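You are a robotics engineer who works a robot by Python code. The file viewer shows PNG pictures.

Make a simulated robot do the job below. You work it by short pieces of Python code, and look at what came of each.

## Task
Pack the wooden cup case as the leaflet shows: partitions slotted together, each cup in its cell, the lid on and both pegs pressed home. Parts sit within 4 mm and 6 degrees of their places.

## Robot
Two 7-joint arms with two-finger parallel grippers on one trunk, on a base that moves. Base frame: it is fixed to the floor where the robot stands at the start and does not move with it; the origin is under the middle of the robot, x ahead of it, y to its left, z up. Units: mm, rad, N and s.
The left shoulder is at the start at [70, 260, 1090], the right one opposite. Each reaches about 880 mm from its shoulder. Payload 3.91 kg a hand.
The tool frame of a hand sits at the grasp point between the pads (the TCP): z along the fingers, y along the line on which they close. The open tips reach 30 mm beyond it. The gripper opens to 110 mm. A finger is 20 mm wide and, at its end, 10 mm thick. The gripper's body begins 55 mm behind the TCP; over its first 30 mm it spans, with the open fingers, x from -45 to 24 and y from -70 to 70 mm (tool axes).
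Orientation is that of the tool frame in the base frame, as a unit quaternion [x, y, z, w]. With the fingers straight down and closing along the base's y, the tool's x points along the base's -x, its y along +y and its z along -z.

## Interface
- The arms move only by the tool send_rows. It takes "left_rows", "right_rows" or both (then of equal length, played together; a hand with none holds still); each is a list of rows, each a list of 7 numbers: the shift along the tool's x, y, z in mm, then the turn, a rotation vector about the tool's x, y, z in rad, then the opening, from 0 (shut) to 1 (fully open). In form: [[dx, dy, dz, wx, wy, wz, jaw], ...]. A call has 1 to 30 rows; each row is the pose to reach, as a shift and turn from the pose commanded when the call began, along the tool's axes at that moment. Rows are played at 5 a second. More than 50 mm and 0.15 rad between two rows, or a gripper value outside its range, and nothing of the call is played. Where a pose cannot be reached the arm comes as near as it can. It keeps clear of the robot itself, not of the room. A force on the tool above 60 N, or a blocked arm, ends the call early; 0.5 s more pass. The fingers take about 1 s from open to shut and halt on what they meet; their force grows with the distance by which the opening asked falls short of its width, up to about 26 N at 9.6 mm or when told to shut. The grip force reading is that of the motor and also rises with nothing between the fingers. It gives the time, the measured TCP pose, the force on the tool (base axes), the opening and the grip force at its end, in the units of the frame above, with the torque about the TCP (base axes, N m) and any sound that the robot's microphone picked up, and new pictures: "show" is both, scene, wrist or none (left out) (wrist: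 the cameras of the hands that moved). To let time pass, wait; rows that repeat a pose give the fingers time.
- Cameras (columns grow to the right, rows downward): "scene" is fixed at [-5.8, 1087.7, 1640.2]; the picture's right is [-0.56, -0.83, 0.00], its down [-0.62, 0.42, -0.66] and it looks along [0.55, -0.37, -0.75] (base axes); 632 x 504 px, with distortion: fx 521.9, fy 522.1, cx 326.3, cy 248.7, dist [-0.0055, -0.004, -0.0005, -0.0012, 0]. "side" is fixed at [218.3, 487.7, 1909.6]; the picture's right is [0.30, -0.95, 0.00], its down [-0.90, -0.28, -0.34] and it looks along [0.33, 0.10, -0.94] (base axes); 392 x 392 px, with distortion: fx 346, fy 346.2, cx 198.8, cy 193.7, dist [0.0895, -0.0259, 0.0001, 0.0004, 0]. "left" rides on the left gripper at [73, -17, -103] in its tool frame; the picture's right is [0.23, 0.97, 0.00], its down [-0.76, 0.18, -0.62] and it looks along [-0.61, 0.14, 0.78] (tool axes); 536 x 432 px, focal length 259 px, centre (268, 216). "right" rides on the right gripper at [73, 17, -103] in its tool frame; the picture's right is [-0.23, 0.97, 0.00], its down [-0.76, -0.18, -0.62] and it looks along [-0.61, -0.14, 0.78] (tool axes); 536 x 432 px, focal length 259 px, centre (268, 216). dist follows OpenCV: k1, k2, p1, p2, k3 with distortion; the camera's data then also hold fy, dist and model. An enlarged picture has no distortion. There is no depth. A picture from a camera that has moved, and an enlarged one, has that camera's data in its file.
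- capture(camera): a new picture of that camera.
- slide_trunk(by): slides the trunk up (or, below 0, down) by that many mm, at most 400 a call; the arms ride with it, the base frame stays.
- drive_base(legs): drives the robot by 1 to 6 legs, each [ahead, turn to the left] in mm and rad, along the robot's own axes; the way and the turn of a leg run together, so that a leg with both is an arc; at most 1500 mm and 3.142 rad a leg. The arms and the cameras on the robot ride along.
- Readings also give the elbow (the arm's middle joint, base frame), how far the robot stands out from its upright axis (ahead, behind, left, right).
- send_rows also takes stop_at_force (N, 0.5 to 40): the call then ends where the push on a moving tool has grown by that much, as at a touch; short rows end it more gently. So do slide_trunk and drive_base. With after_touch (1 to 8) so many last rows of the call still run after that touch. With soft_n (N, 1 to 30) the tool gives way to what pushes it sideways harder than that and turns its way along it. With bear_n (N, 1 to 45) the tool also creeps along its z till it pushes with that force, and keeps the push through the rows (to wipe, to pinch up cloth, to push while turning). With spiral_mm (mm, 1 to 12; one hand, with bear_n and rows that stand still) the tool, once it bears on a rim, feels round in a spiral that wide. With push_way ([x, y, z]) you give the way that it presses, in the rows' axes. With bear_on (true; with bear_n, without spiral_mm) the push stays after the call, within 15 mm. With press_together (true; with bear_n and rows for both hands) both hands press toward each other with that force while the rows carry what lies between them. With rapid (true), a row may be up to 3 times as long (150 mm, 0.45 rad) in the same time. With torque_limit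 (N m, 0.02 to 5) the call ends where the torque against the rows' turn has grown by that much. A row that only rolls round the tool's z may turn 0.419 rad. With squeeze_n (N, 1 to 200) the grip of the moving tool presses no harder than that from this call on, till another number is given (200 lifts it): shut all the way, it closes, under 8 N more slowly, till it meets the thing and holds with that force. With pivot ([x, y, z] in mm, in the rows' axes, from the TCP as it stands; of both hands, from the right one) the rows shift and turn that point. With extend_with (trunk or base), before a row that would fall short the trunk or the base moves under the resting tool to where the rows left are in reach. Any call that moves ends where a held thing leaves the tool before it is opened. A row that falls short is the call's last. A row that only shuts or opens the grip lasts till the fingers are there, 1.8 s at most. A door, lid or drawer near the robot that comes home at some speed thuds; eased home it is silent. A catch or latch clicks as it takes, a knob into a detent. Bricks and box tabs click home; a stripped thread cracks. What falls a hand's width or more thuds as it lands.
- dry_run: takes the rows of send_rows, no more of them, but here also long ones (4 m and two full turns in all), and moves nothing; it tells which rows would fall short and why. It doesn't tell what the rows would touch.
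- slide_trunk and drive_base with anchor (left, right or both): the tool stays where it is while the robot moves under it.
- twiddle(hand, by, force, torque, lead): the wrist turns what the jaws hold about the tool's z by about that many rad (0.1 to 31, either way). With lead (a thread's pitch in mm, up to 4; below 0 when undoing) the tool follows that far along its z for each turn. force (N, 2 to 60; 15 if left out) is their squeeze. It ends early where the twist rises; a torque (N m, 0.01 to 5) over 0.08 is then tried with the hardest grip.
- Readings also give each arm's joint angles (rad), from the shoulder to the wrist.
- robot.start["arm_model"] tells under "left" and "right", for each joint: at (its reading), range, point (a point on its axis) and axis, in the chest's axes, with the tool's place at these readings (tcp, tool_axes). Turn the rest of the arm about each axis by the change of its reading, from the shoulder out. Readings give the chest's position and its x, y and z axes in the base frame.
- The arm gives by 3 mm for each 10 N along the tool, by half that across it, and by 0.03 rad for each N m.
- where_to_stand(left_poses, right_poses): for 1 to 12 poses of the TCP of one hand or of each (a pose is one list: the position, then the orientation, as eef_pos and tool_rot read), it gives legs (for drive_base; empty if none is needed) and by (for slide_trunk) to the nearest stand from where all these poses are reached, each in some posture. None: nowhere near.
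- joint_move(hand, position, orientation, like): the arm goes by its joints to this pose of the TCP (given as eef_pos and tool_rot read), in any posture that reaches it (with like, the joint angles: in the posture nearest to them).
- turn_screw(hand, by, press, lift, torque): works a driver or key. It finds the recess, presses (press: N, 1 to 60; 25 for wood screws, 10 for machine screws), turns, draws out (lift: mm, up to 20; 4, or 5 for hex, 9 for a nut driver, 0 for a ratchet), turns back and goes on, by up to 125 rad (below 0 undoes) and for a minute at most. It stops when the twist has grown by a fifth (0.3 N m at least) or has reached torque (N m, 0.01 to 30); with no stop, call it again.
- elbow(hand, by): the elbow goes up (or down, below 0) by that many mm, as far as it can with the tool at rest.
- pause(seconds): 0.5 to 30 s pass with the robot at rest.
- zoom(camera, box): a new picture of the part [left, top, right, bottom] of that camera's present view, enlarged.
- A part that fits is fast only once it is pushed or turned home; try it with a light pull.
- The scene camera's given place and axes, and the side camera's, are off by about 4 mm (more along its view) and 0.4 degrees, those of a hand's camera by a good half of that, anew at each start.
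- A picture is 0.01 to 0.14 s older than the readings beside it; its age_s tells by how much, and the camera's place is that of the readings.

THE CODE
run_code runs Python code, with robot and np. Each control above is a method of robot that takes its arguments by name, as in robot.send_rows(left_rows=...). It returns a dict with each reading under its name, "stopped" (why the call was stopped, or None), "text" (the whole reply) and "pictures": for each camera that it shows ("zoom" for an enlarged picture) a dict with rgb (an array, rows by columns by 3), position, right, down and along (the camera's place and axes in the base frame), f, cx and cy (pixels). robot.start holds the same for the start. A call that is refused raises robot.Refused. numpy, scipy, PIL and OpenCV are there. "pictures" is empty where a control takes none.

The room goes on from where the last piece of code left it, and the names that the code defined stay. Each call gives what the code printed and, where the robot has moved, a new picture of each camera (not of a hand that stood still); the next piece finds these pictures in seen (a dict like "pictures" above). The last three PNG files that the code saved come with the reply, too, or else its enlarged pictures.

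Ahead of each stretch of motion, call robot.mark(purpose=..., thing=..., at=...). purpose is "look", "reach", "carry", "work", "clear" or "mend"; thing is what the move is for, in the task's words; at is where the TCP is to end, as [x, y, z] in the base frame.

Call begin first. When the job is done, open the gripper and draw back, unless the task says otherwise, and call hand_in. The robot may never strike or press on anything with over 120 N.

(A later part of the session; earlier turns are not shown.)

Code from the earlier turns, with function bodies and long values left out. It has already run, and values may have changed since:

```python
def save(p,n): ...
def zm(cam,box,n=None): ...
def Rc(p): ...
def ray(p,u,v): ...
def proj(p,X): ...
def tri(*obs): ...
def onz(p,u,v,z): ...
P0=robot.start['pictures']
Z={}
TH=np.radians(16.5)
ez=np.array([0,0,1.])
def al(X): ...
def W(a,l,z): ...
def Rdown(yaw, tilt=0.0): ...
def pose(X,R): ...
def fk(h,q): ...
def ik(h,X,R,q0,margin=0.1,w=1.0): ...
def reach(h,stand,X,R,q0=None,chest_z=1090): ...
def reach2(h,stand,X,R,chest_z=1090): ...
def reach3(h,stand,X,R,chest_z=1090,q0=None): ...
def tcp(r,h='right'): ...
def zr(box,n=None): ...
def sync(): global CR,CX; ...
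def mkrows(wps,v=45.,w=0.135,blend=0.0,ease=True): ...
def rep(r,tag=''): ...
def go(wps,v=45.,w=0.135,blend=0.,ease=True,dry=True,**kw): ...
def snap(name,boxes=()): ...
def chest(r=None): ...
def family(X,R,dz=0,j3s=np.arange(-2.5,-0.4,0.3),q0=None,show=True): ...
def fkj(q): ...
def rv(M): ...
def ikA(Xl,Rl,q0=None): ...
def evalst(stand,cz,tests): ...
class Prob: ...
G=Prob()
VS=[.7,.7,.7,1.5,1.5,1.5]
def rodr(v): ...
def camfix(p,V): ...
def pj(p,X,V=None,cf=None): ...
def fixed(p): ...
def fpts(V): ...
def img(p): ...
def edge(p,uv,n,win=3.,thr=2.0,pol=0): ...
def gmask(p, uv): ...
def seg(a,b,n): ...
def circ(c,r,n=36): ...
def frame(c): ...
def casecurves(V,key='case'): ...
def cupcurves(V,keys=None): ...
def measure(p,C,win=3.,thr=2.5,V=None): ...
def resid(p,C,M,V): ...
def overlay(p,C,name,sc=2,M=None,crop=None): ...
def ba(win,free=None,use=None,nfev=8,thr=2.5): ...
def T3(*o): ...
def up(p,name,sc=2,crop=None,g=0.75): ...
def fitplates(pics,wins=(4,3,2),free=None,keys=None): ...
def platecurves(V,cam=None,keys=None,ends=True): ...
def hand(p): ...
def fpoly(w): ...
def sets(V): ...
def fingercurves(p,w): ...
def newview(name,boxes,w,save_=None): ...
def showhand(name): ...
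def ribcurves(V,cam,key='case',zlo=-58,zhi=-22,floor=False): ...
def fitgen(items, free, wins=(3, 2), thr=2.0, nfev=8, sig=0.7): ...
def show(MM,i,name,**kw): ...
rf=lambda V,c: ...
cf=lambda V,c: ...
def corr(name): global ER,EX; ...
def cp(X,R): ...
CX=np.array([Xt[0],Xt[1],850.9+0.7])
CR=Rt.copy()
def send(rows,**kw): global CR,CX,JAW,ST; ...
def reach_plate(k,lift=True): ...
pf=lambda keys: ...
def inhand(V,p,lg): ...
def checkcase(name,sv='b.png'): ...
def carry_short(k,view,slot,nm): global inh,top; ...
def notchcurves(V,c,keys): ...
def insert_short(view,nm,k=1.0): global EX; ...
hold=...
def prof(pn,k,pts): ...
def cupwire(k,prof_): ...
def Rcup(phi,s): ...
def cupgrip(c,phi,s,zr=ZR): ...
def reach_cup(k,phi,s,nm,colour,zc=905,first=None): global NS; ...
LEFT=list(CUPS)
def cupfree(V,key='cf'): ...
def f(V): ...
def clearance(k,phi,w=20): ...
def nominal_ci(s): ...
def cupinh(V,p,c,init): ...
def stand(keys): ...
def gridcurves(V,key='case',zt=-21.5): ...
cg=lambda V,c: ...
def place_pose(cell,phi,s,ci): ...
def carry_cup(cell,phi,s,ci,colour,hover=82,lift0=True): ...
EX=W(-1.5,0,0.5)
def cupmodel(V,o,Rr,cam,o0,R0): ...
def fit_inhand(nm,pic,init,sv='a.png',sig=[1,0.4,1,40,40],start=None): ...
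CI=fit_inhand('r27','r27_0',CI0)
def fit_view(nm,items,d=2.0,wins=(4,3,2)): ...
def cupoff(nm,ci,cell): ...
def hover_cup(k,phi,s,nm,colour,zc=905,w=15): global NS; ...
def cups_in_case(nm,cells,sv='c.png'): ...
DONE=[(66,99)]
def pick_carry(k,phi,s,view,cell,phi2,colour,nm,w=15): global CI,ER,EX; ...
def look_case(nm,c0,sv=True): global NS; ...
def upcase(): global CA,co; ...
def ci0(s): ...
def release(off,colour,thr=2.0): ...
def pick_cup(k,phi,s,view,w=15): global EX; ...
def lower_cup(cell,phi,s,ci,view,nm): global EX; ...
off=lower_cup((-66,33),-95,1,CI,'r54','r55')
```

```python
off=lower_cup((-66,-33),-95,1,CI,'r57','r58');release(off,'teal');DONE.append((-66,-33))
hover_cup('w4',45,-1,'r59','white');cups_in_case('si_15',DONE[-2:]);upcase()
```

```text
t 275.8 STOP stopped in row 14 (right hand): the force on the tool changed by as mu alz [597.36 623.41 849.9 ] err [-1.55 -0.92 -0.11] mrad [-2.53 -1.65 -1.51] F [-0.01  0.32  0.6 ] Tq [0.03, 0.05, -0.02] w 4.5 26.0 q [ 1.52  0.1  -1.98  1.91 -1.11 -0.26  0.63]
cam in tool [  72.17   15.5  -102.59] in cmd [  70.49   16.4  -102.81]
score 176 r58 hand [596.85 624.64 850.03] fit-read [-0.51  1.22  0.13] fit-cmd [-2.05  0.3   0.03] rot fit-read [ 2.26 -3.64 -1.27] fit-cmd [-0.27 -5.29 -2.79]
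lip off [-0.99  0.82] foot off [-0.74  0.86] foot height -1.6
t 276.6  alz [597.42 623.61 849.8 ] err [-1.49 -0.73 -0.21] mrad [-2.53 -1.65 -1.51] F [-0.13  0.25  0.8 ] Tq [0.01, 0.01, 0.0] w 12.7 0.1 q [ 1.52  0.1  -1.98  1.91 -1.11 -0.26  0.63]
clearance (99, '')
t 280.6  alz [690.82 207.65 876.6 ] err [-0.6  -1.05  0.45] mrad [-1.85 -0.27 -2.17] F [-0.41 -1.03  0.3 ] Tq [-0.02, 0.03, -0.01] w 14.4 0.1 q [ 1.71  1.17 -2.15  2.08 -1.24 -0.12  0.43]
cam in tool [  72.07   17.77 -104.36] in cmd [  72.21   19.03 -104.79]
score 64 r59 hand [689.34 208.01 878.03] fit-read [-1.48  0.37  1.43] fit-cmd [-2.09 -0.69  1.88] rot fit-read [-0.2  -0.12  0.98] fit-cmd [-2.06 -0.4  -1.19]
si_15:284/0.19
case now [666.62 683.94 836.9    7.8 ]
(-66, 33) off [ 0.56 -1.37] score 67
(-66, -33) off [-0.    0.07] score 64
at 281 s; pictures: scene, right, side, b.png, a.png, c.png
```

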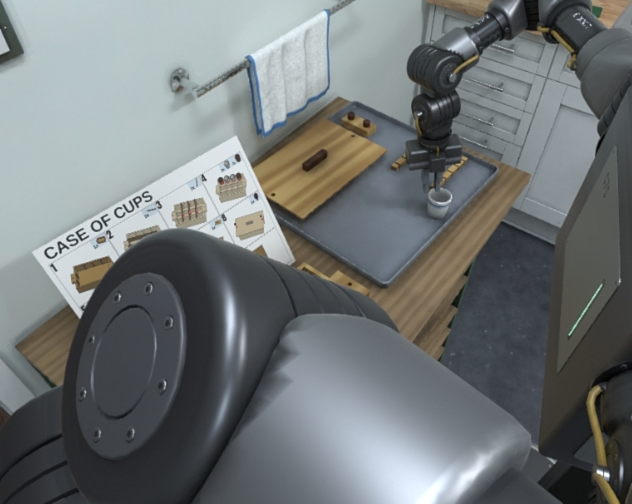

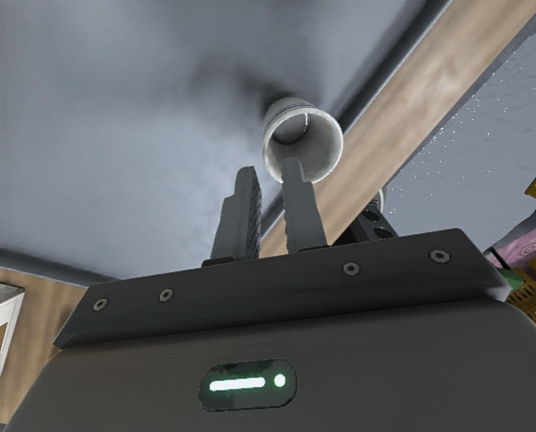

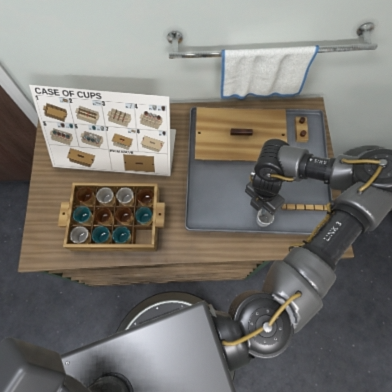

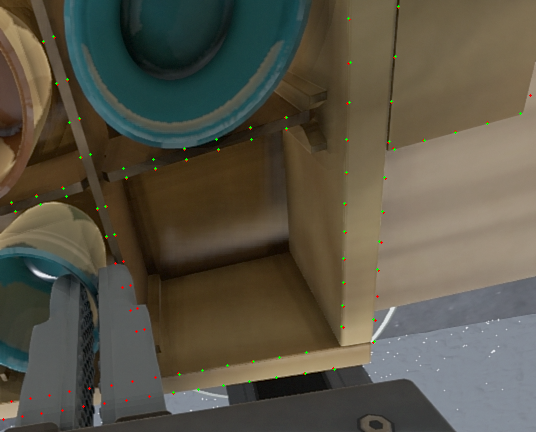

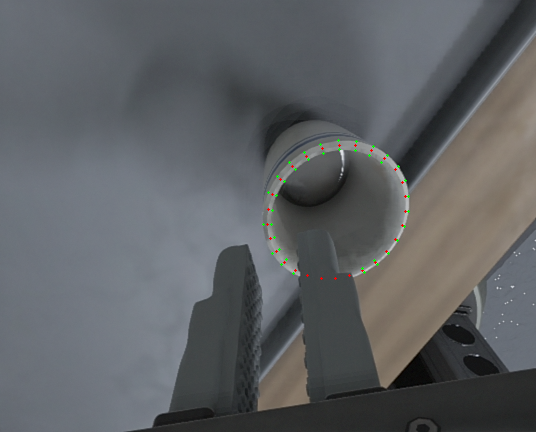

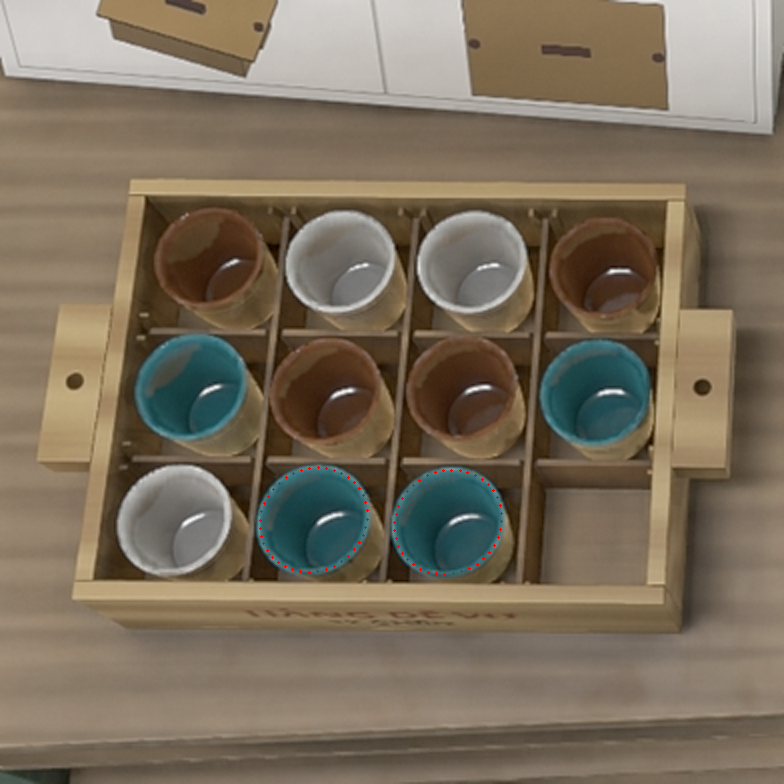

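```python
def zf(cam,box,name,sv=None):
    Z[name]=dict(zm(cam,box,sv));Z[name].update(cam=cam,view=cam);return Z[name]
zf('scene',[245,105,395,225],'sc_lid2');zf('side',[188,92,298,177],'si_lid2');zf('scene',[332,100,388,145],'sc_peg2');zf('side',[285,108,320,146],'si_peg2');zf('scene',[292,138,340,180],'sc_han');zf('side',[222,118,262,146],'si_han')
pick_carry('w4',45,-1,'r59',(-66,-99),45,'white','r60')
```

```text
t 282.4  alz [689.85 208.25 847.  ] err [-0.75  1.68  2.23] mrad [-3.8  -0.49  0.51] F [ 0.16 -0.15  1.  ] Tq [0.0, 0.0, -0.02] w 14.4 0.1 q [ 1.62  1.15 -2.16  2.02 -1.17 -0.17  0.4 ]
t 283.2  alz [689.71 207.77 847.1 ] err [-0.89  1.2   2.33] mrad [-3.8  -0.49  0.51] F [ 0.33 -0.31  1.5 ] Tq [-0.05, 0.02, 0.0] w 4.8 26.7 q [ 1.62  1.15 -2.16  2.02 -1.17 -0.17  0.4 ]
t 287.1  alz [620.15 603.52 930.8 ] err [-0.68 -0.33 -1.53] mrad [ 3.96 -7.01 -2.09] F [-0.25  0.91 -1.7 ] Tq [0.05, 0.0, 0.0] w 4.7 25.8 q [ 1.71  0.09 -1.94  1.86 -1.23  0.14  1.32]
cam in tool [  71.96   16.65 -103.66] in cmd [  71.45   18.16 -102.07]
score 303 r60 hand [619.3  604.65 931.98] fit-read [-0.85  1.13  1.18] fit-cmd [-1.53  0.8  -0.35] rot fit-read [-1.93  3.56  0.5 ] fit-cmd [ 2.03 -3.44 -1.59]
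r60_0:88/0.39
in hand [  0.89  23.38  23.17 110.02  -9.58] init [  0.4  23.9  23.8 112.  -10. ] sd [0.06 0.05 0.12 1.78 1.17]
lip off [-65.52 -97.76] foot off [-65.38 -97.74] foot height 81.9
at 287 s; pictures: scene, right, side, b.png, a.png
```

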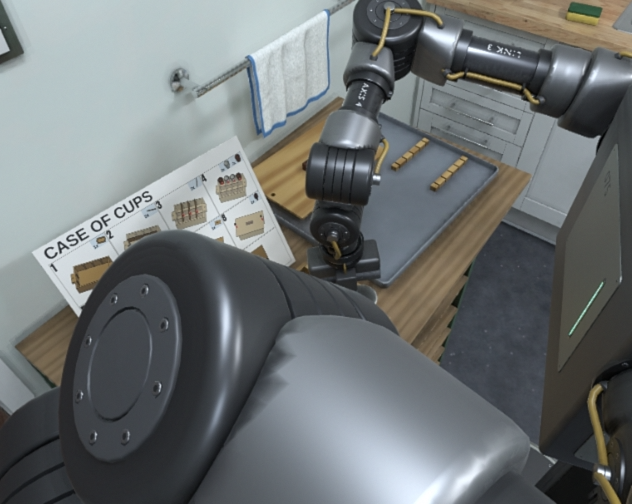

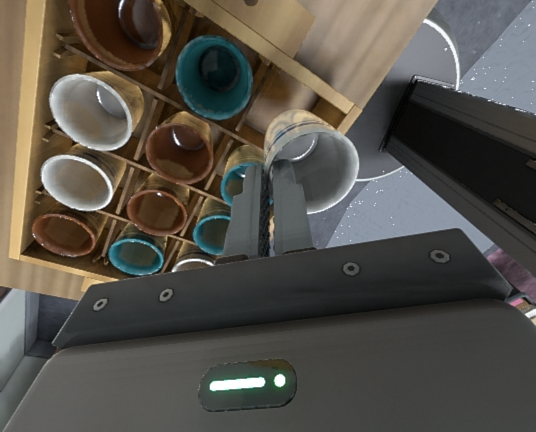

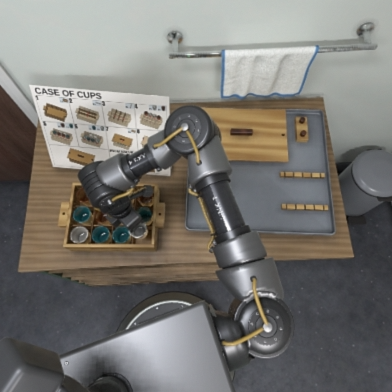

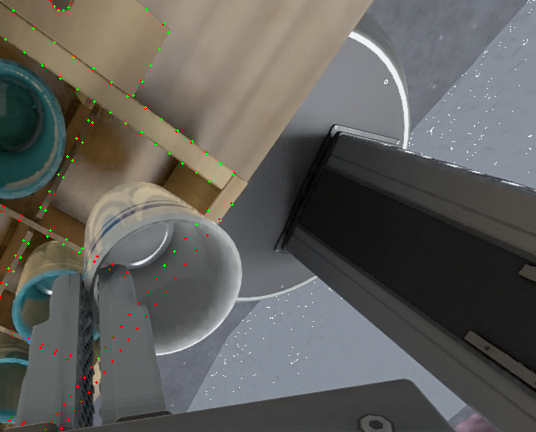

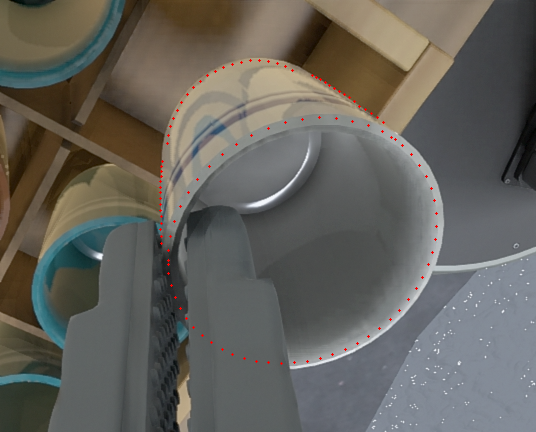

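```python
off=lower_cup((-66,-99),45,-1,CI,'r60','r61');release(off,'white');DONE.append((-66,-99))
F={k:fixed(Z[k]) for k in('sc_lid2','si_lid2','sc_lid','si_lid','r4_lid','r56_lid','r56_peg','sc_peg','si_peg','r5_rk1')}
print('holeL',T3(('sc_lid',118,376),('si_lid',50.5,195)),'holeR',T3(('sc_lid',452,130),('si_lid',349,203.5),('r56_peg',349,356)))
print('NL',T3(('sc_lid',243,475),('si_lid',35,289)),'FR',T3(('sc_lid',342,59),('si_lid',358,116)))
print('handle',T3(('sc_lid',328,184),('si_lid',241,183),('r4_lid',503,176)),T3(('sc_lid',260,258),('si_lid',162,197),('r4_lid',461,63)))
up(Z['sc_han'],'a.png',1);up(Z['sc_lid2'],'b.png');up(Z['r56_lid'],'c.png')
```

```text
t 291.5 STOP stopped in row 14 (right hand): the force on the tool changed by as mu alz [619.92 604.53 850.5 ] err [-0.25  1.24  0.25] mrad [-2.85 -1.98  8.42] F [ 0.13 -0.25 -0.4 ] Tq [-0.03, 0.0, 0.02] w 4.7 26.1 q [ 1.58  0.05 -2.04  1.75 -1.16  0.04  1.23]
cam in tool [  71.67   16.22 -102.87] in cmd [  70.3    14.93 -103.52]
score 148 r61 hand [619.32 604.8  850.53] fit-read [-0.6   0.27  0.03] fit-cmd [-0.85  1.51  0.27] rot fit-read [ 0.2  -2.32 -2.27] fit-cmd [-2.66 -4.3   6.15]
lip off [0.66 1.13] foot off [0.71 0.84] foot height 0.5
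t 292.1  alz [619.55 603.28 849.8 ] err [-0.62 -0.01 -0.45] mrad [-2.85 -1.98  8.42] F [-0.46  0.55 -0.1 ] Tq [-0.05, 0.01, 0.01] w 12.6 0.0 q [ 1.58  0.06 -2.04  1.75 -1.16  0.04  1.23]
holeL (array([992.69, 408.74, 795.7 ]), [0.3, 0.3]) holeR (array([988.6 , 103.83, 795.29]), [0.1, 0.1, 0.2])
NL (array([886.5 , 422.44, 794.91]), [0.1, 0.1]) FR (array([1093.59,   87.12,  793.9 ]), [0.1, 0.1])
handle (array([999.03, 216.6 , 813.77]), [1.2, 0.3, 1.1]) (array([982.51, 296.36, 816.3 ]), [0.5, 1.9, 2.0])
at 292 s; pictures: scene, right, side, a.png, b.png, c.png
```

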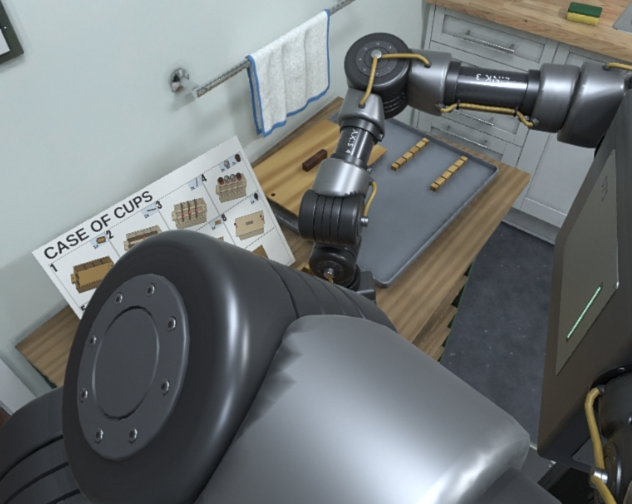

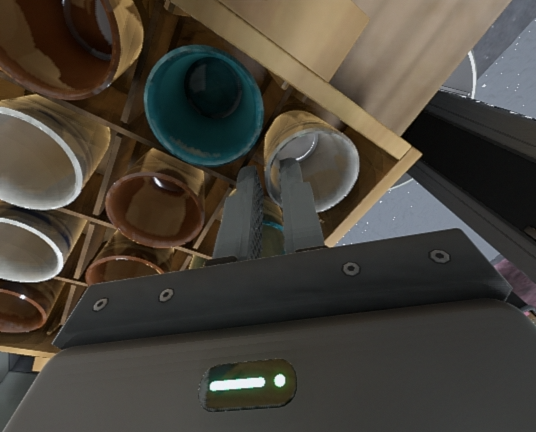

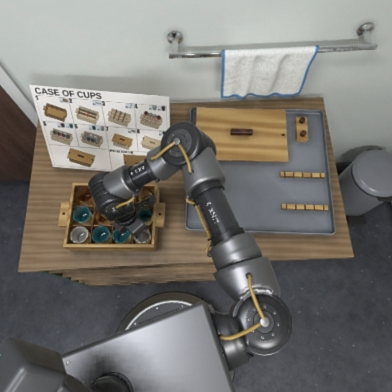

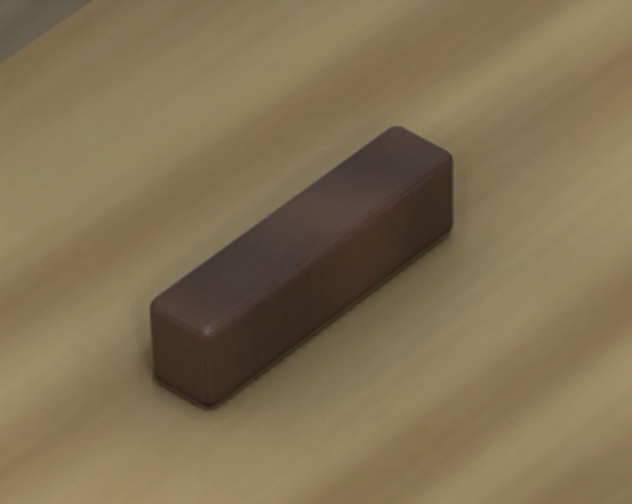

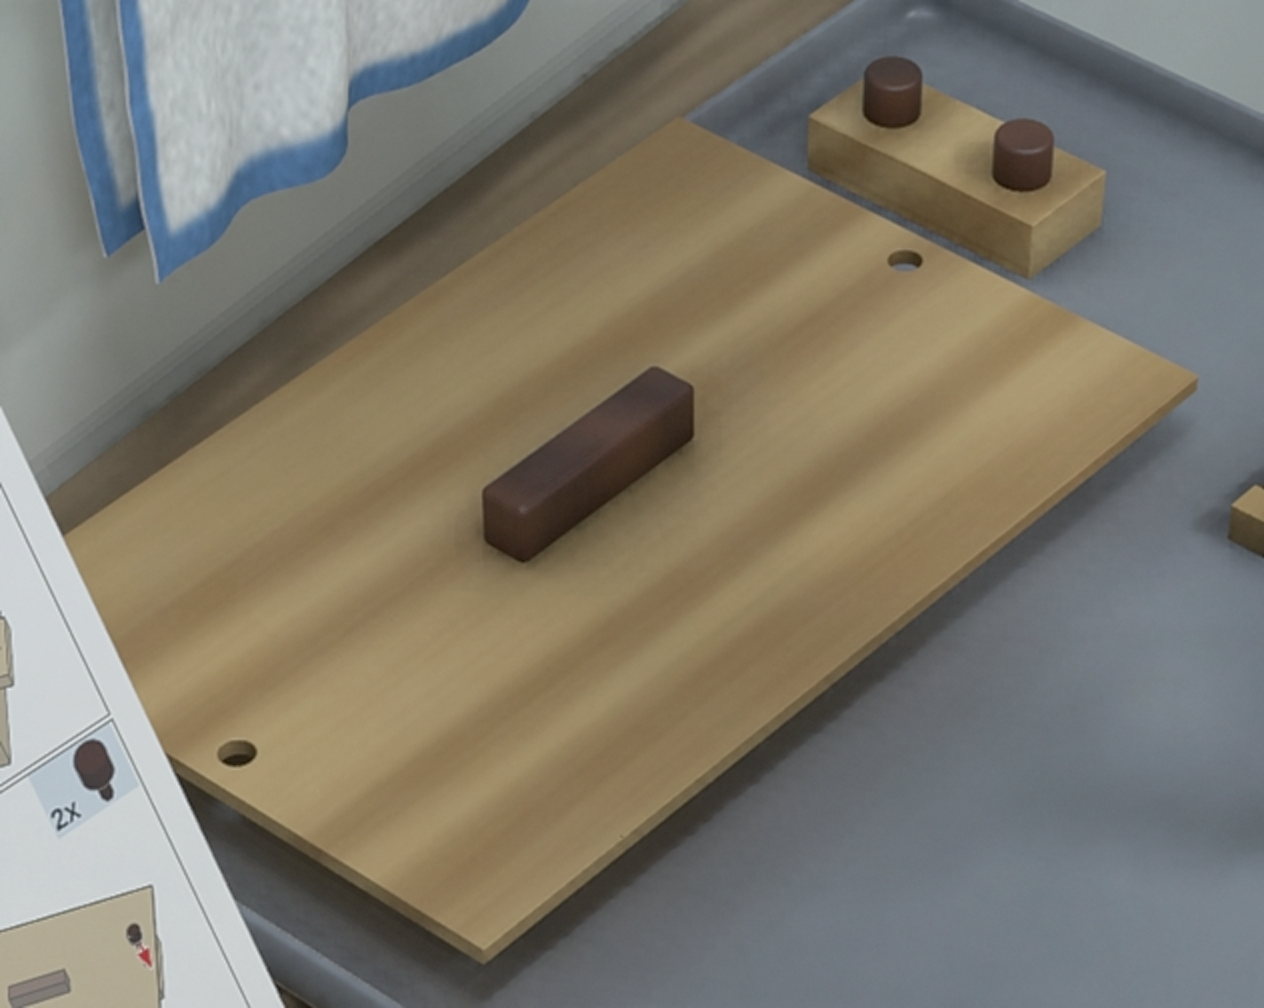

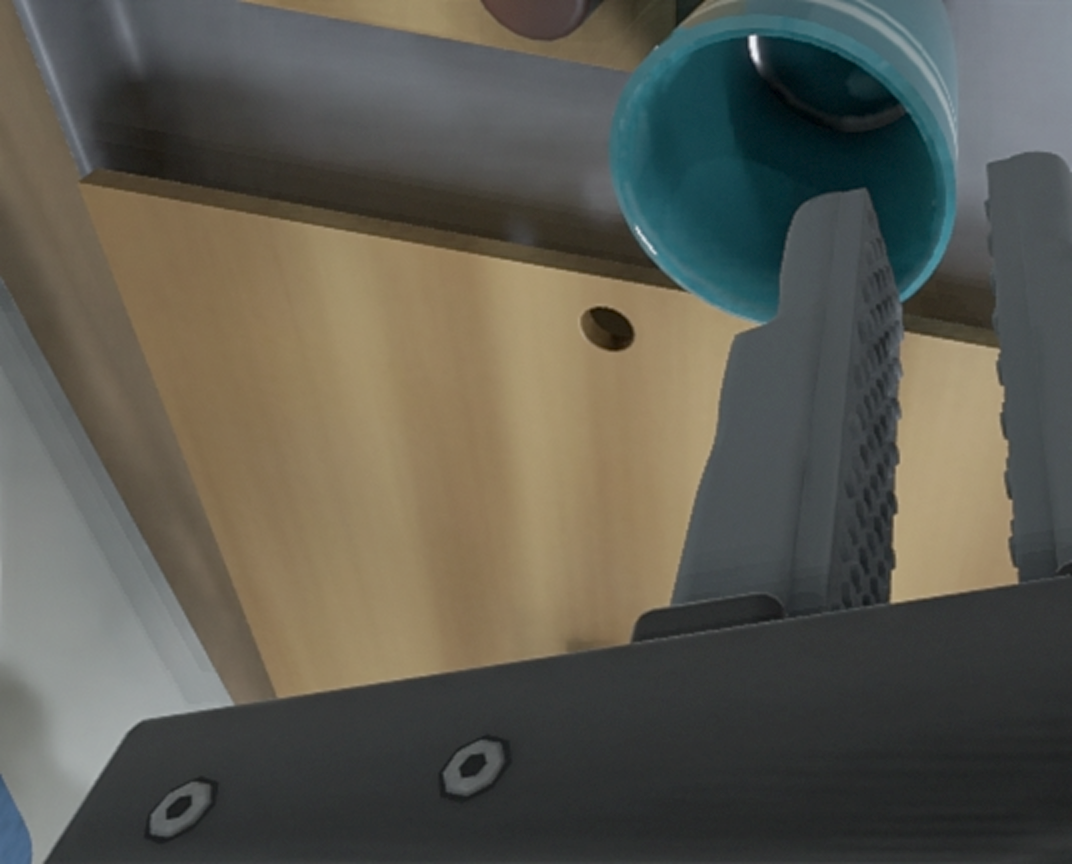

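```python
G.add('lid',[990.6,256.3,795.3,-13.4]);G.add('ldim',[106.5,165.5,152.4,5.2,9,40,20],[2,2,1,1,2,3,3])
def lidmodel(V,o,A,cam=None,handle=True):
    Wl,Ll,hl,hr,hw,hh,hz=V['ldim'];C={}
    for s in(1,-1):
        C['l%d'%s]=seg((s*Wl,-Ll,0),(s*Wl,Ll,0),40);C['s%d'%s]=seg((-Wl,s*Ll,0),(Wl,s*Ll,0),30);C['h%d'%s]=circ((0,s*hl,0),hr,16)
    return {k:(o+v@A,0.) for k,v in C.items()}
lf=lambda V,c:lidmodel(V,*frame(V['lid']))
Z['r4b_lid']['view']='r4b'
MM=fitgen([(n,lf) for n in('sc_lid2','si_lid2','r4_lid','r4b_lid','r56_lid','r5_rk1','r44_1','r35_1')],['lid','ldim'],wins=(4,3,2));print(G.v['lid'],G.v['ldim'])
F={k:fixed(Z[k]) for k in('sc_peg2','si_peg2','r56_p2','sc_han','si_han','sc_lid2')}
up(Z['sc_peg2'],'a.png',1);up(Z['si_peg2'],'b.png',1);up(Z['r56_p2'],'c.png',1)
q=F['sc_lid2'];X=onz(q,242,477,795.3);print(al(X))
def zat(q,u,v,X):
    o,d=ray(q,u,v);t=((X-o)[:2]@d[:2])/(d[:2]@d[:2]);return (o+t*d)[2]
X=onz(q,242.5,475.5,G.v['lid'][2]);print('lid underside',zat(q,242.5,482,X))
X=onz(F['sc_han'],211,407,G.v['lid'][2]);print('handle corner',al(X),'top',zat(F['sc_han'],208,328,X))
h=-np.pi/2
tests={'lid90':(W(990.6,256,827),h,0),'lid90up':(W(990.6,256,920),h,0),'lid270':(W(990.6,256,827),3*h,0),'lid270up':(W(990.6,256,920),3*h,0),'put90':(W(666,684,875),h,0),'put270':(W(666,684,875),3*h,0),
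'pegF':(W(1035,37,815),2*h-0.38,-0.42),'pegFup':(W(1035,37,900),2*h-0.38,-0.42),'pegN':(W(983,37,815),2*h-0.42,-0.42),'hL':(W(659,826,872),2*h+1.0,-0.42),'hLup':(W(659,826,910),2*h+1.0,-0.42),'hL0':(W(665,836,890),2*h+1.0,0),'hR':(W(657,526,872),2*h+0.6,-0.42),'hR0':(W(668,532,890),2*h+.6,0)}
for hd in (0.35,0.45,0.55):
    for cz in (1150,1200,1250):
        o=evalst((196,511,hd),cz,tests);print(hd,cz,' '.join(f'{k}:{v:.2f}' for k,v in o.items()))
```

```text
sc_lid2:155/0.15 si_lid2:152/0.23 r4_lid:50/0.27 r4b_lid:57/0.23 r56_lid:57/0.24 r5_rk1:5/0.99 r44_1:74/0.38 r35_1:55/0.25
[990.52 256.41 795.72 -14.37] [106.38 165.66 152.51   5.31   9.    40.    20.  ]
[886.02 424.12 795.3 ]
lid underside 790.7079094149275
handle corner [984.58 293.8  795.72] top 816.6955093074066
0.35 1150 lid90:-0.05 lid90up:-0.14 lid270:-0.06 lid270up:-0.11 put90:0.30 put270:0.33 pegF:0.11 pegFup:0.20 pegN:0.53 hL:0.15 hLup:0.16 hL0:-0.18 hR:0.16 hR0:0.40
0.35 1200 lid90:-0.12 lid90up:-0.05 lid270:-0.13 lid270up:-0.06 put90:0.28 put270:0.32 pegF:-0.11 pegFup:0.17 pegN:0.53 hL:0.13 hLup:0.14 hL0:-0.19 hR:0.24 hR0:0.43
0.35 1250 lid90:-0.25 lid90up:-0.06 lid270:-0.26 lid270up:-0.07 put90:0.26 put270:0.32 pegF:-0.37 pegFup:0.07 pegN:0.38 hL:0.21 hLup:0.13 hL0:-0.31 hR:0.32 hR0:0.39
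0.45 1150 lid90:0.24 lid90up:0.15 lid270:0.25 lid270up:0.16 put90:0.40 put270:0.43 pegF:0.29 pegFup:0.35 pegN:0.35 hL:0.27 hLup:0.28 hL0:0.00 hR:0.07 hR0:0.37
0.45 1200 lid90:0.19 lid90up:0.22 lid270:0.19 lid270up:0.23 put90:0.36 put270:0.42 pegF:0.18 pegFup:0.33 pegN:0.40 hL:0.25 hLup:0.26 hL0:-0.01 hR:0.15 hR0:0.41
0.45 1250 lid90:0.06 lid90up:0.23 lid270:0.06 lid270up:0.25 put90:0.32 put270:0.42 pegF:-0.09 pegFup:0.26 pegN:0.48 hL:0.24 hLup:0.25 hL0:-0.04 hR:0.25 hR0:0.37
0.55 1150 lid90:0.31 lid90up:0.17 lid270:0.30 lid270up:0.16 put90:0.39 put270:0.43 pegF:0.38 pegFup:0.34 pegN:0.18 hL:0.38 hLup:0.39 hL0:0.17 hR:-0.03 hR0:0.27
0.55 1200 lid90:0.35 lid90up:0.24 lid270:0.38 lid270up:0.23 put90:0.35 put270:0.43 pegF:0.32 pegFup:0.35 pegN:0.24 hL:0.37 hLup:0.38 hL0:0.16 hR:0.06 hR0:0.32
0.55 1250 lid90:0.31 lid90up:0.32 lid270:0.32 lid270up:0.31 put90:0.31 put270:0.43 pegF:0.15 pegFup:0.39 pegN:0.31 hL:0.36 hLup:0.37 hL0:0.14 hR:0.16 hR0:0.34
at 292 s; pictures: a.png, b.png, c.png
```

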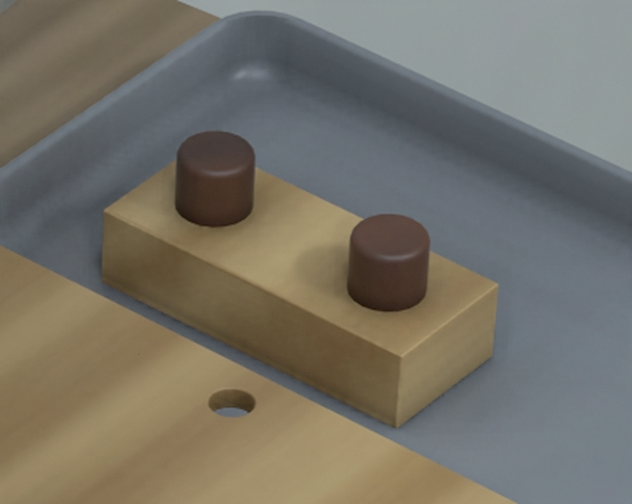

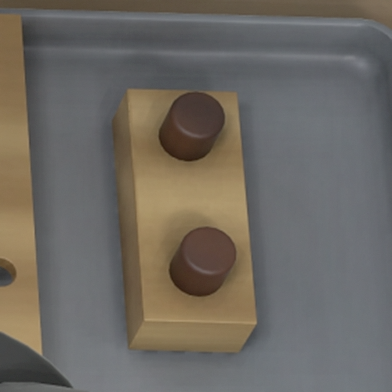

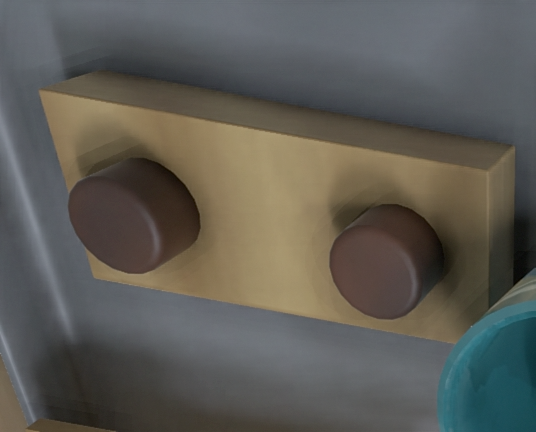

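```python
RL=Rdown(TH+G.v['lid'][3]*1e-3-1.5*np.pi)
XL=W(G.v['lid'][0],G.v['lid'][1],G.v['lid'][2]+33)
robot.mark(purpose='reach',thing='lid',at=XL.tolist())
X0=CX.copy();X1=X0-CR[:,2]*22
go([(X1,CR,None,12),(np.r_[X1[:2],910],CR,20,25),(W(870,290,975),RL,45,42)],blend=0.8)
cups_in_case('si_16',DONE);upcase()
```

```text
t 295.5  alz [869.08 292.2  977.2 ] err [-0.91  2.18  2.23] mrad [-0.85 -5.59  5.79] F [-0.11 -0.38  0.1 ] Tq [0.02, -0.02, -0.02] w 44.9 0.0 q [ 1.87  0.83 -2.11  1.48 -1.27  0.23  1.  ]
si_16:284/0.19
case now [666.62 683.97 836.9    7.82]
(66, 99) off [ 1.43 -1.35] score 57
(66, 33) off [ 0.09 -1.09] score 55
(66, -33) off [ 0.51 -0.56] score 57
(66, -99) off [-2.08 -0.54] score 54
(0, 99) off [ 0.29 -0.65] score 63
(0, 33) off [-1.36 -0.57] score 57
(0, -33) off [ 0.92 -1.08] score 55
(0, -99) off [-0.92 -0.61] score 59
(-66, 99) off [-0.19 -0.59] score 54
(-66, 33) off [ 0.54 -1.37] score 67
(-66, -33) off [-0.    0.07] score 63
(-66, -99) off [0.75 0.65] score 53
at 296 s; pictures: scene, right, side, c.png
```

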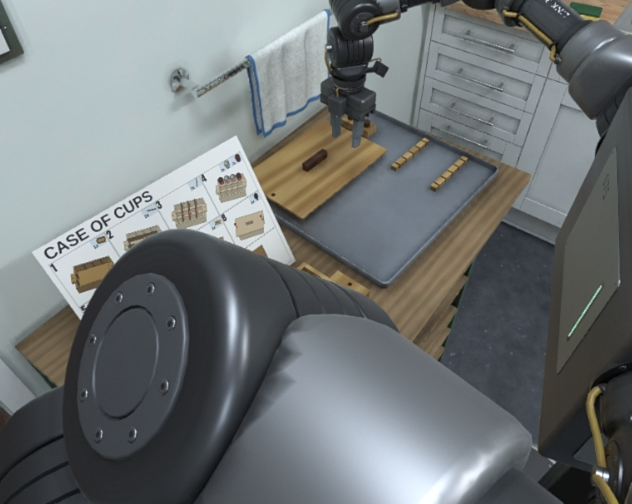

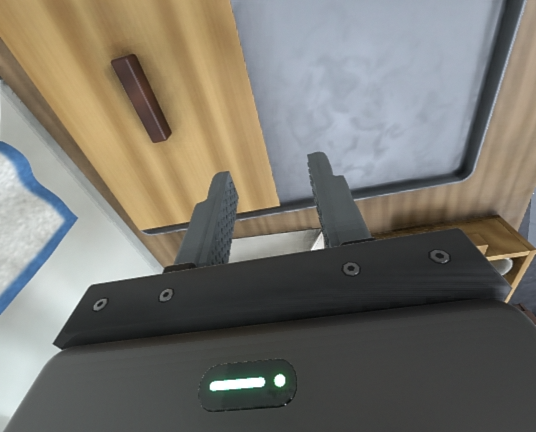

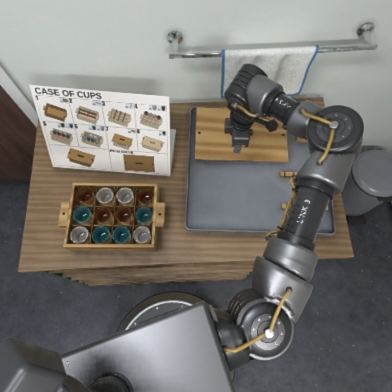

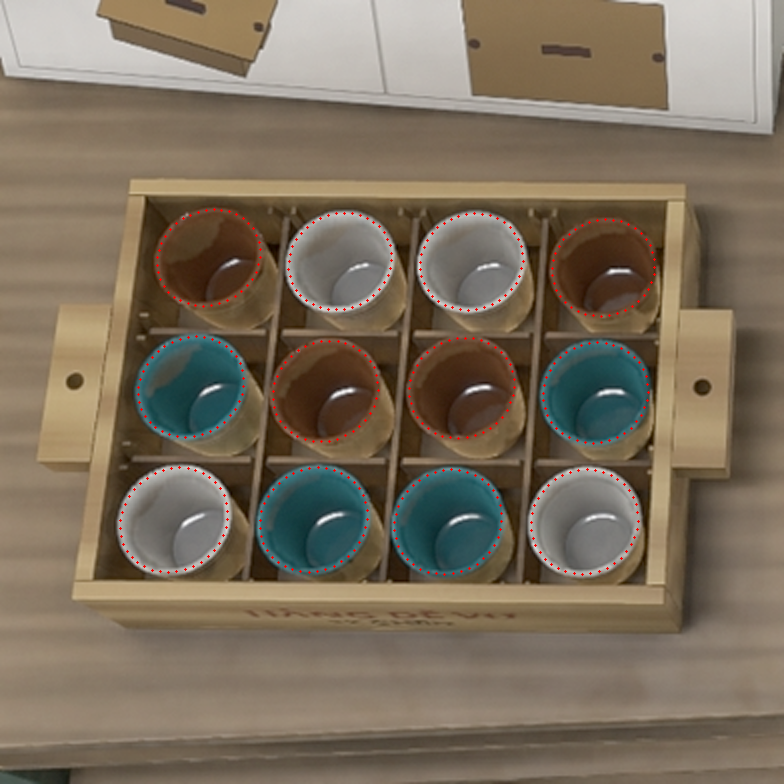

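```python
S0=dict(P0['scene']);T0=dict(P0['side'])
for n,a,b in[('towel bottom L',(262,137),(221,97)),('towel bottom R',(330,92),(301,93)),('towel top L',(247,57),(222,49)),('towel top R',(328,10),(319,45)),('bar end L',(197,94),(170,55))]:
    X,e=tri((S0,*a),(T0,*b));print(n,al(X),e)
print('wall mount',al(tri((S0,179,78),(T0,175,37))[0]))
G.add('pegs',[994.5,32,1046,33,801,785,10],[3,3,3,3,3,3,1])
print(T3(('sc_peg2',389,235),('si_peg2',209,253),('r56_p2',372,267)),T3(('sc_peg2',216,151),('si_peg2',199,116),('r56_p2',112,222)))
print('block',T3(('sc_peg2',402,356),('si_peg2',141,319)),T3(('sc_peg2',498,284),('si_peg2',258,323),('r56_p2',489,170)))
```

```text
towel bottom L [1082.82  341.58  878.07] [0.6, 0.6]
towel bottom R [1109.56   55.94  857.89] [6.3, 6.3]
towel top L [1094.72  350.76 1085.79] [3.7, 3.7]
towel top R [1104.86   70.06 1088.02] [5.8, 5.8]
bar end L [1080.74  503.5  1075.49] [2.8, 2.8]
wall mount [1145.33  491.66 1079.39]
(array([996.14,  30.35, 799.73]), [0.7, 0.8, 0.3]) (array([1050.86,   29.56,  800.37]), [0.3, 0.5, 0.2])
block (array([975.21,  52.92, 787.12]), [0.5, 0.5]) (array([975.45,  11.44, 785.37]), [0.2, 0.4, 0.4])
at 296 s; pictures: none, as the robot has not moved
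```

```python
snap('r62');G.add('v_r62',np.zeros(6),VS)
Z['r62_t']=zr([0,110,150,330],'a.png');Z['r62_t']['view']='r62'
up(Z['sc_lid'],'b.png',1);up(Z['si_lid2'],'c.png',2)
for n,a,b in[('leaflet bottom R',(295,262),(171,176)),('leaflet top R',(236,136),(169,95)),('leaflet bottom L',(131,388),(53,168))]:
    X,e=tri((S0,*a),(T0,*b));print(n,al(X),e)
```

```text
cam in tool [  73.63   17.2  -101.84] in cmd [  71.48   18.29 -104.03]
leaflet bottom R [829.78 514.5  759.91] [1.0, 1.0]
leaflet top R [ 978.72  506.01 1024.66] [3.6, 3.6]
leaflet bottom L [848.02 930.88 774.92] [1.6, 1.6]
at 296 s; pictures: a.png, b.png, c.png
```

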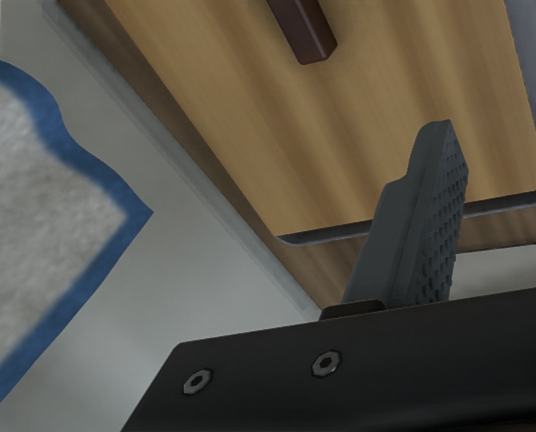

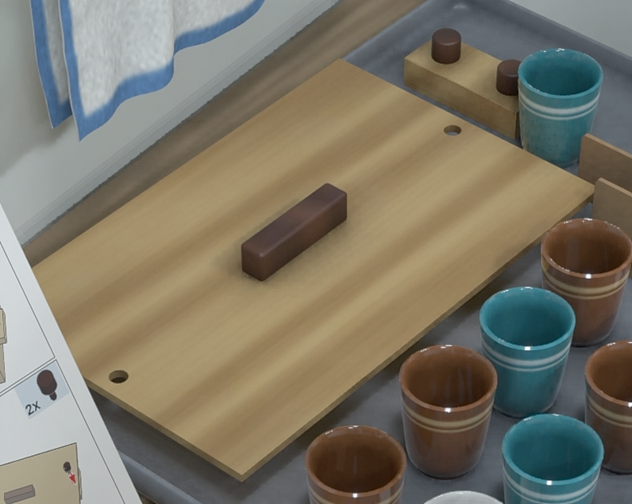

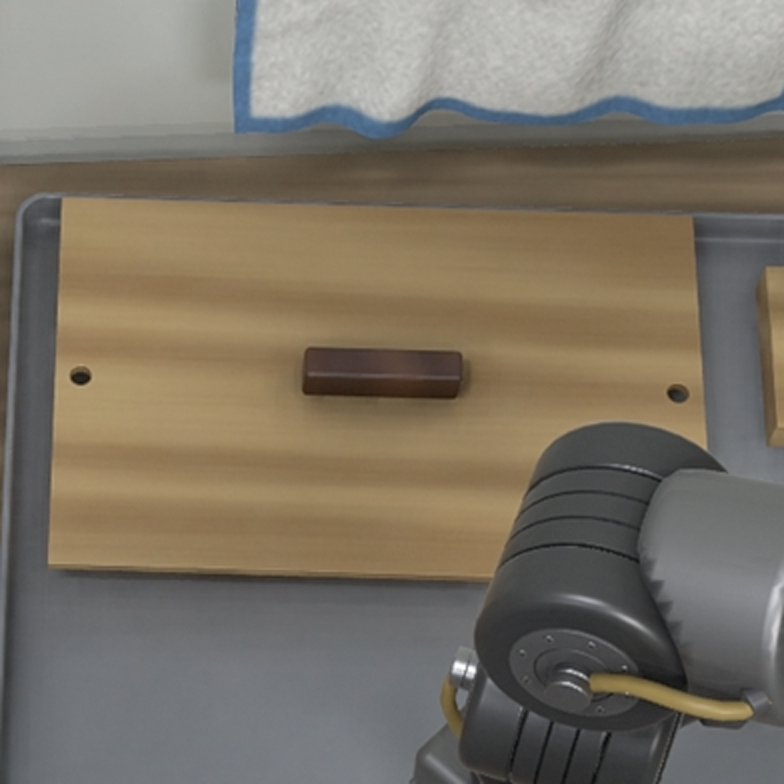

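```python
r=robot.drive_base(legs=[[0,0.14]],anchor='right');print(r['stopped'],r['robot x, y, heading'],r['robot x, y, heading'][2]-TH,al(r['right_eef_pos']))
r=robot.slide_trunk(by=-50);ST=r;sync();print(r['stopped'],r['chest position'],al(CX))
go([(XL+ez*65,RL,38,35),(XL+ez*38,RL,38,15)],blend=0.8)
NS=newview('r63',[[130,30,400,270],[0,0,536,330]],38)
def handlecurves(V,o,A,cam):
    hw,hh,hz=V['ldim'][4:7];C={};c=A@(cam-W(990.5,256.4,795.7)) if cam is not None else None
    for s in(1,-1):
        C['ht%d'%s]=(o+seg((s*hw,-hh+3,hz),(s*hw,hh-3,hz),14)@A,0.)
    return C
MM=fit_view('r63',[(NS[1],lf)]);X,R=showhand('r63');print(G.sd['v_r63']);show(MM,0,'a.png');save(Z[NS[0]],'b.png')
```

```text
None [44.6, 547.3, 0.776] 0.48802067342093564 [869.52 292.28 977.6 ]
None [42.2, 548.6, 1179.1] [869.87 290.3  926.3 ]
t 301.2  alz [990.29 258.49 868.8 ] err [-0.23  2.07  2.08] mrad [6.02 1.94 0.19] F [-0.11  0.34 -1.4 ] Tq [0.02, -0.02, 0.02] w 37.6 0.1 q [ 1.68  0.77 -2.29  0.76 -1.16  0.51  0.58]
cam in tool [  72.98   17.76 -102.6 ] in cmd [  71.53   17.8  -104.28]
score 45 r63 hand [990.09 258.35 869.09] fit-read [-0.2  -0.13  0.29] fit-cmd [-0.43  1.94  2.37] rot fit-read [-1.81 -4.25  0.84] fit-cmd [ 4.21 -2.31  1.04]
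[0.42 0.62 0.51 1.49 1.42 1.38]
at 301 s; pictures: scene, right, left, side, a.png, b.png
```

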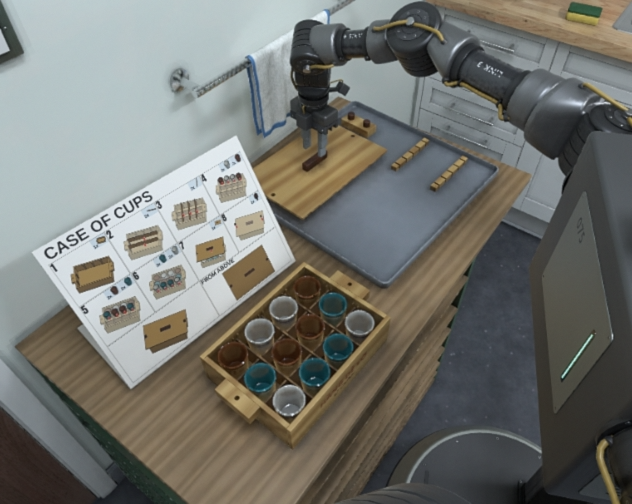

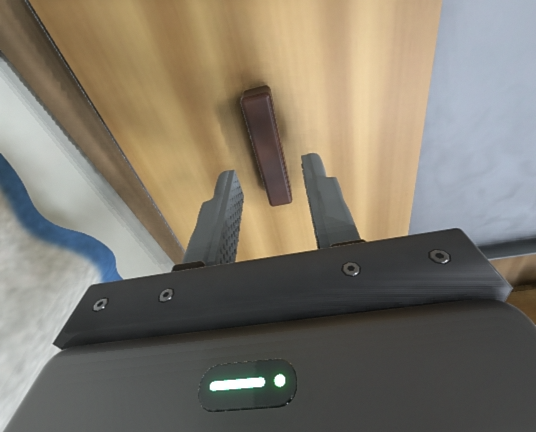

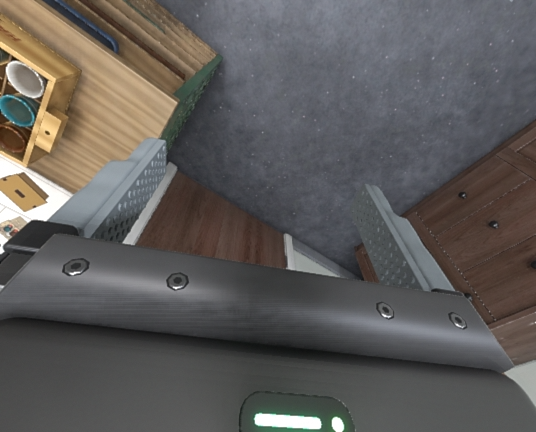

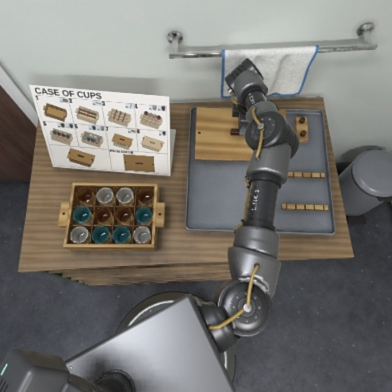

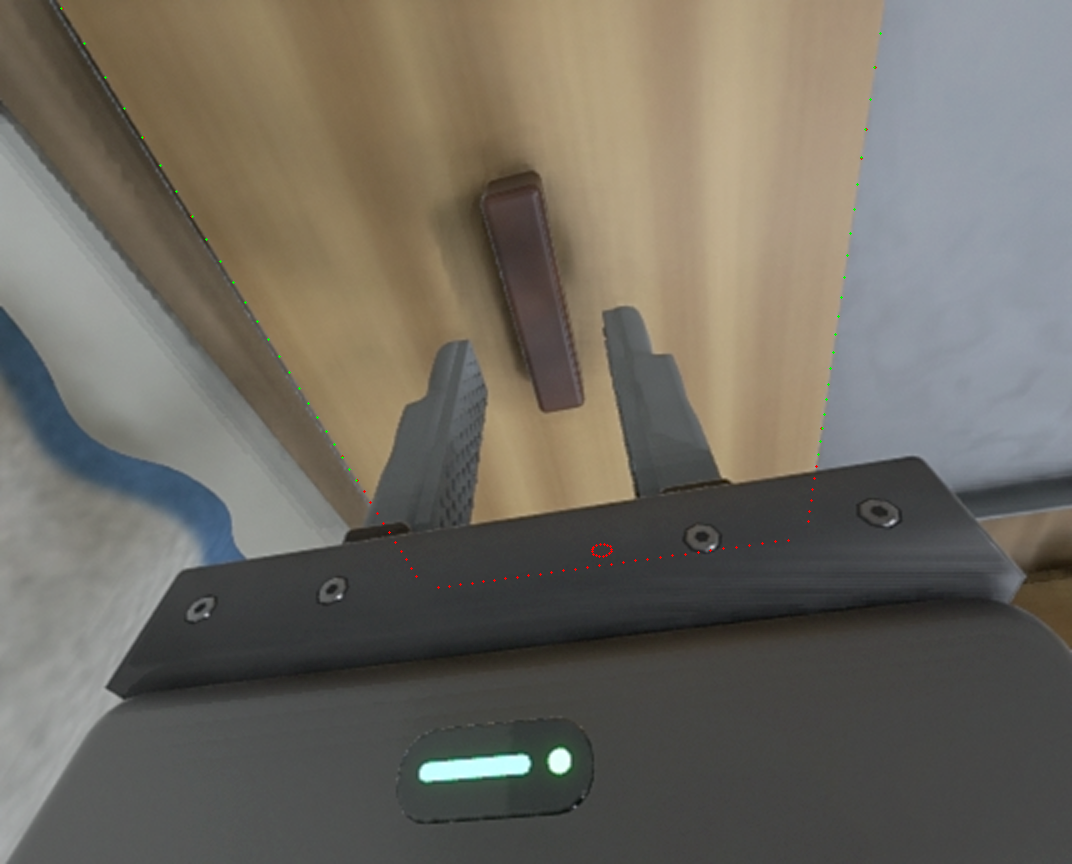

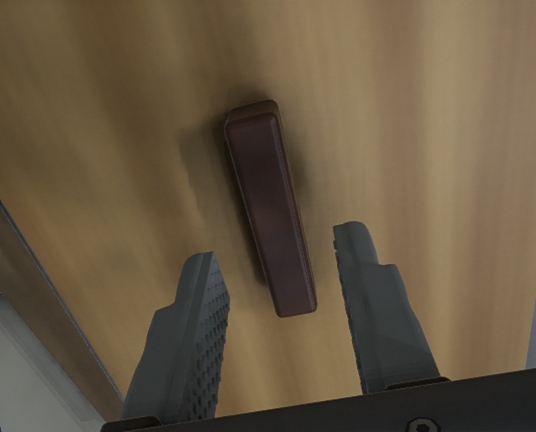

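```python
corr('r63');EX=EX*0.7;Xc,Rcm=cp(XL,RL)
r=go([(Xc+ez*25,Rcm,32,10),(Xc,Rcm,30,8)],stop_at_force=5)
assert not r['stopped']
send(hold(1,0))
NS=newview('r64',[[130,30,400,270],[0,0,536,330]],18)
zf('scene',[245,105,395,225],'sc_lid3')
G.add('lid2',G.v['lid'].copy(),[3,3,0.01,20]);lf2=lambda V,c:lidmodel(V,*frame(V['lid2']))
MM=fitgen([('sc_lid3',lf2)],['lid2'],wins=(3,2));print(G.v['lid2'],G.v['lid'])
MM=fit_view('r64',[(NS[1],lf2)]);X,R=showhand('r64');show(MM,0,'a.png',sc=1)
o,A=frame(G.v['lid2']);LIN=R.T@(o-X);LR=R.T@A.T;print(LIN,LR)
```

```text
t 303.6  alz [990.54 255.08 827.1 ] err [-0.29  0.02  0.04] mrad [-6.54  2.2   4.03] F [-0.51 -0.68  1.3 ] Tq [0.02, -0.02, 0.01] w 30.3 0.1 q [ 1.56  0.73 -2.23  0.66 -1.13  0.5   0.54]
t 304.2  alz [990.73 255.02 827.2 ] err [-0.1  -0.03  0.14] mrad [-5.36  0.59  4.03] F [0.24 0.45 0.3 ] Tq [-0.07, -0.18, 0.01] w 17.7 26.1 q [ 1.56  0.73 -2.23  0.66 -1.13  0.49  0.54]
cam in tool [  71.93   16.99 -102.87] in cmd [  71.47   16.75 -103.4 ]
sc_lid3:148/0.15
[989.76 256.34 795.72 -13.45] [990.52 256.41 795.72 -14.37]
score 35 r64 hand [989.83 255.59 828.15] fit-read [-0.89  0.57  0.95] fit-cmd [-0.99  0.54  1.09] rot fit-read [ 0.27  1.27 -1.8 ] fit-cmd [-5.08  1.86  2.24]
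[-1.05 -0.04 32.42] [[ 0.   -1.    0.01]
 [-1.   -0.    0.  ]
 [-0.   -0.01 -1.  ]]
at 304 s; pictures: scene, right, side, a.png
```

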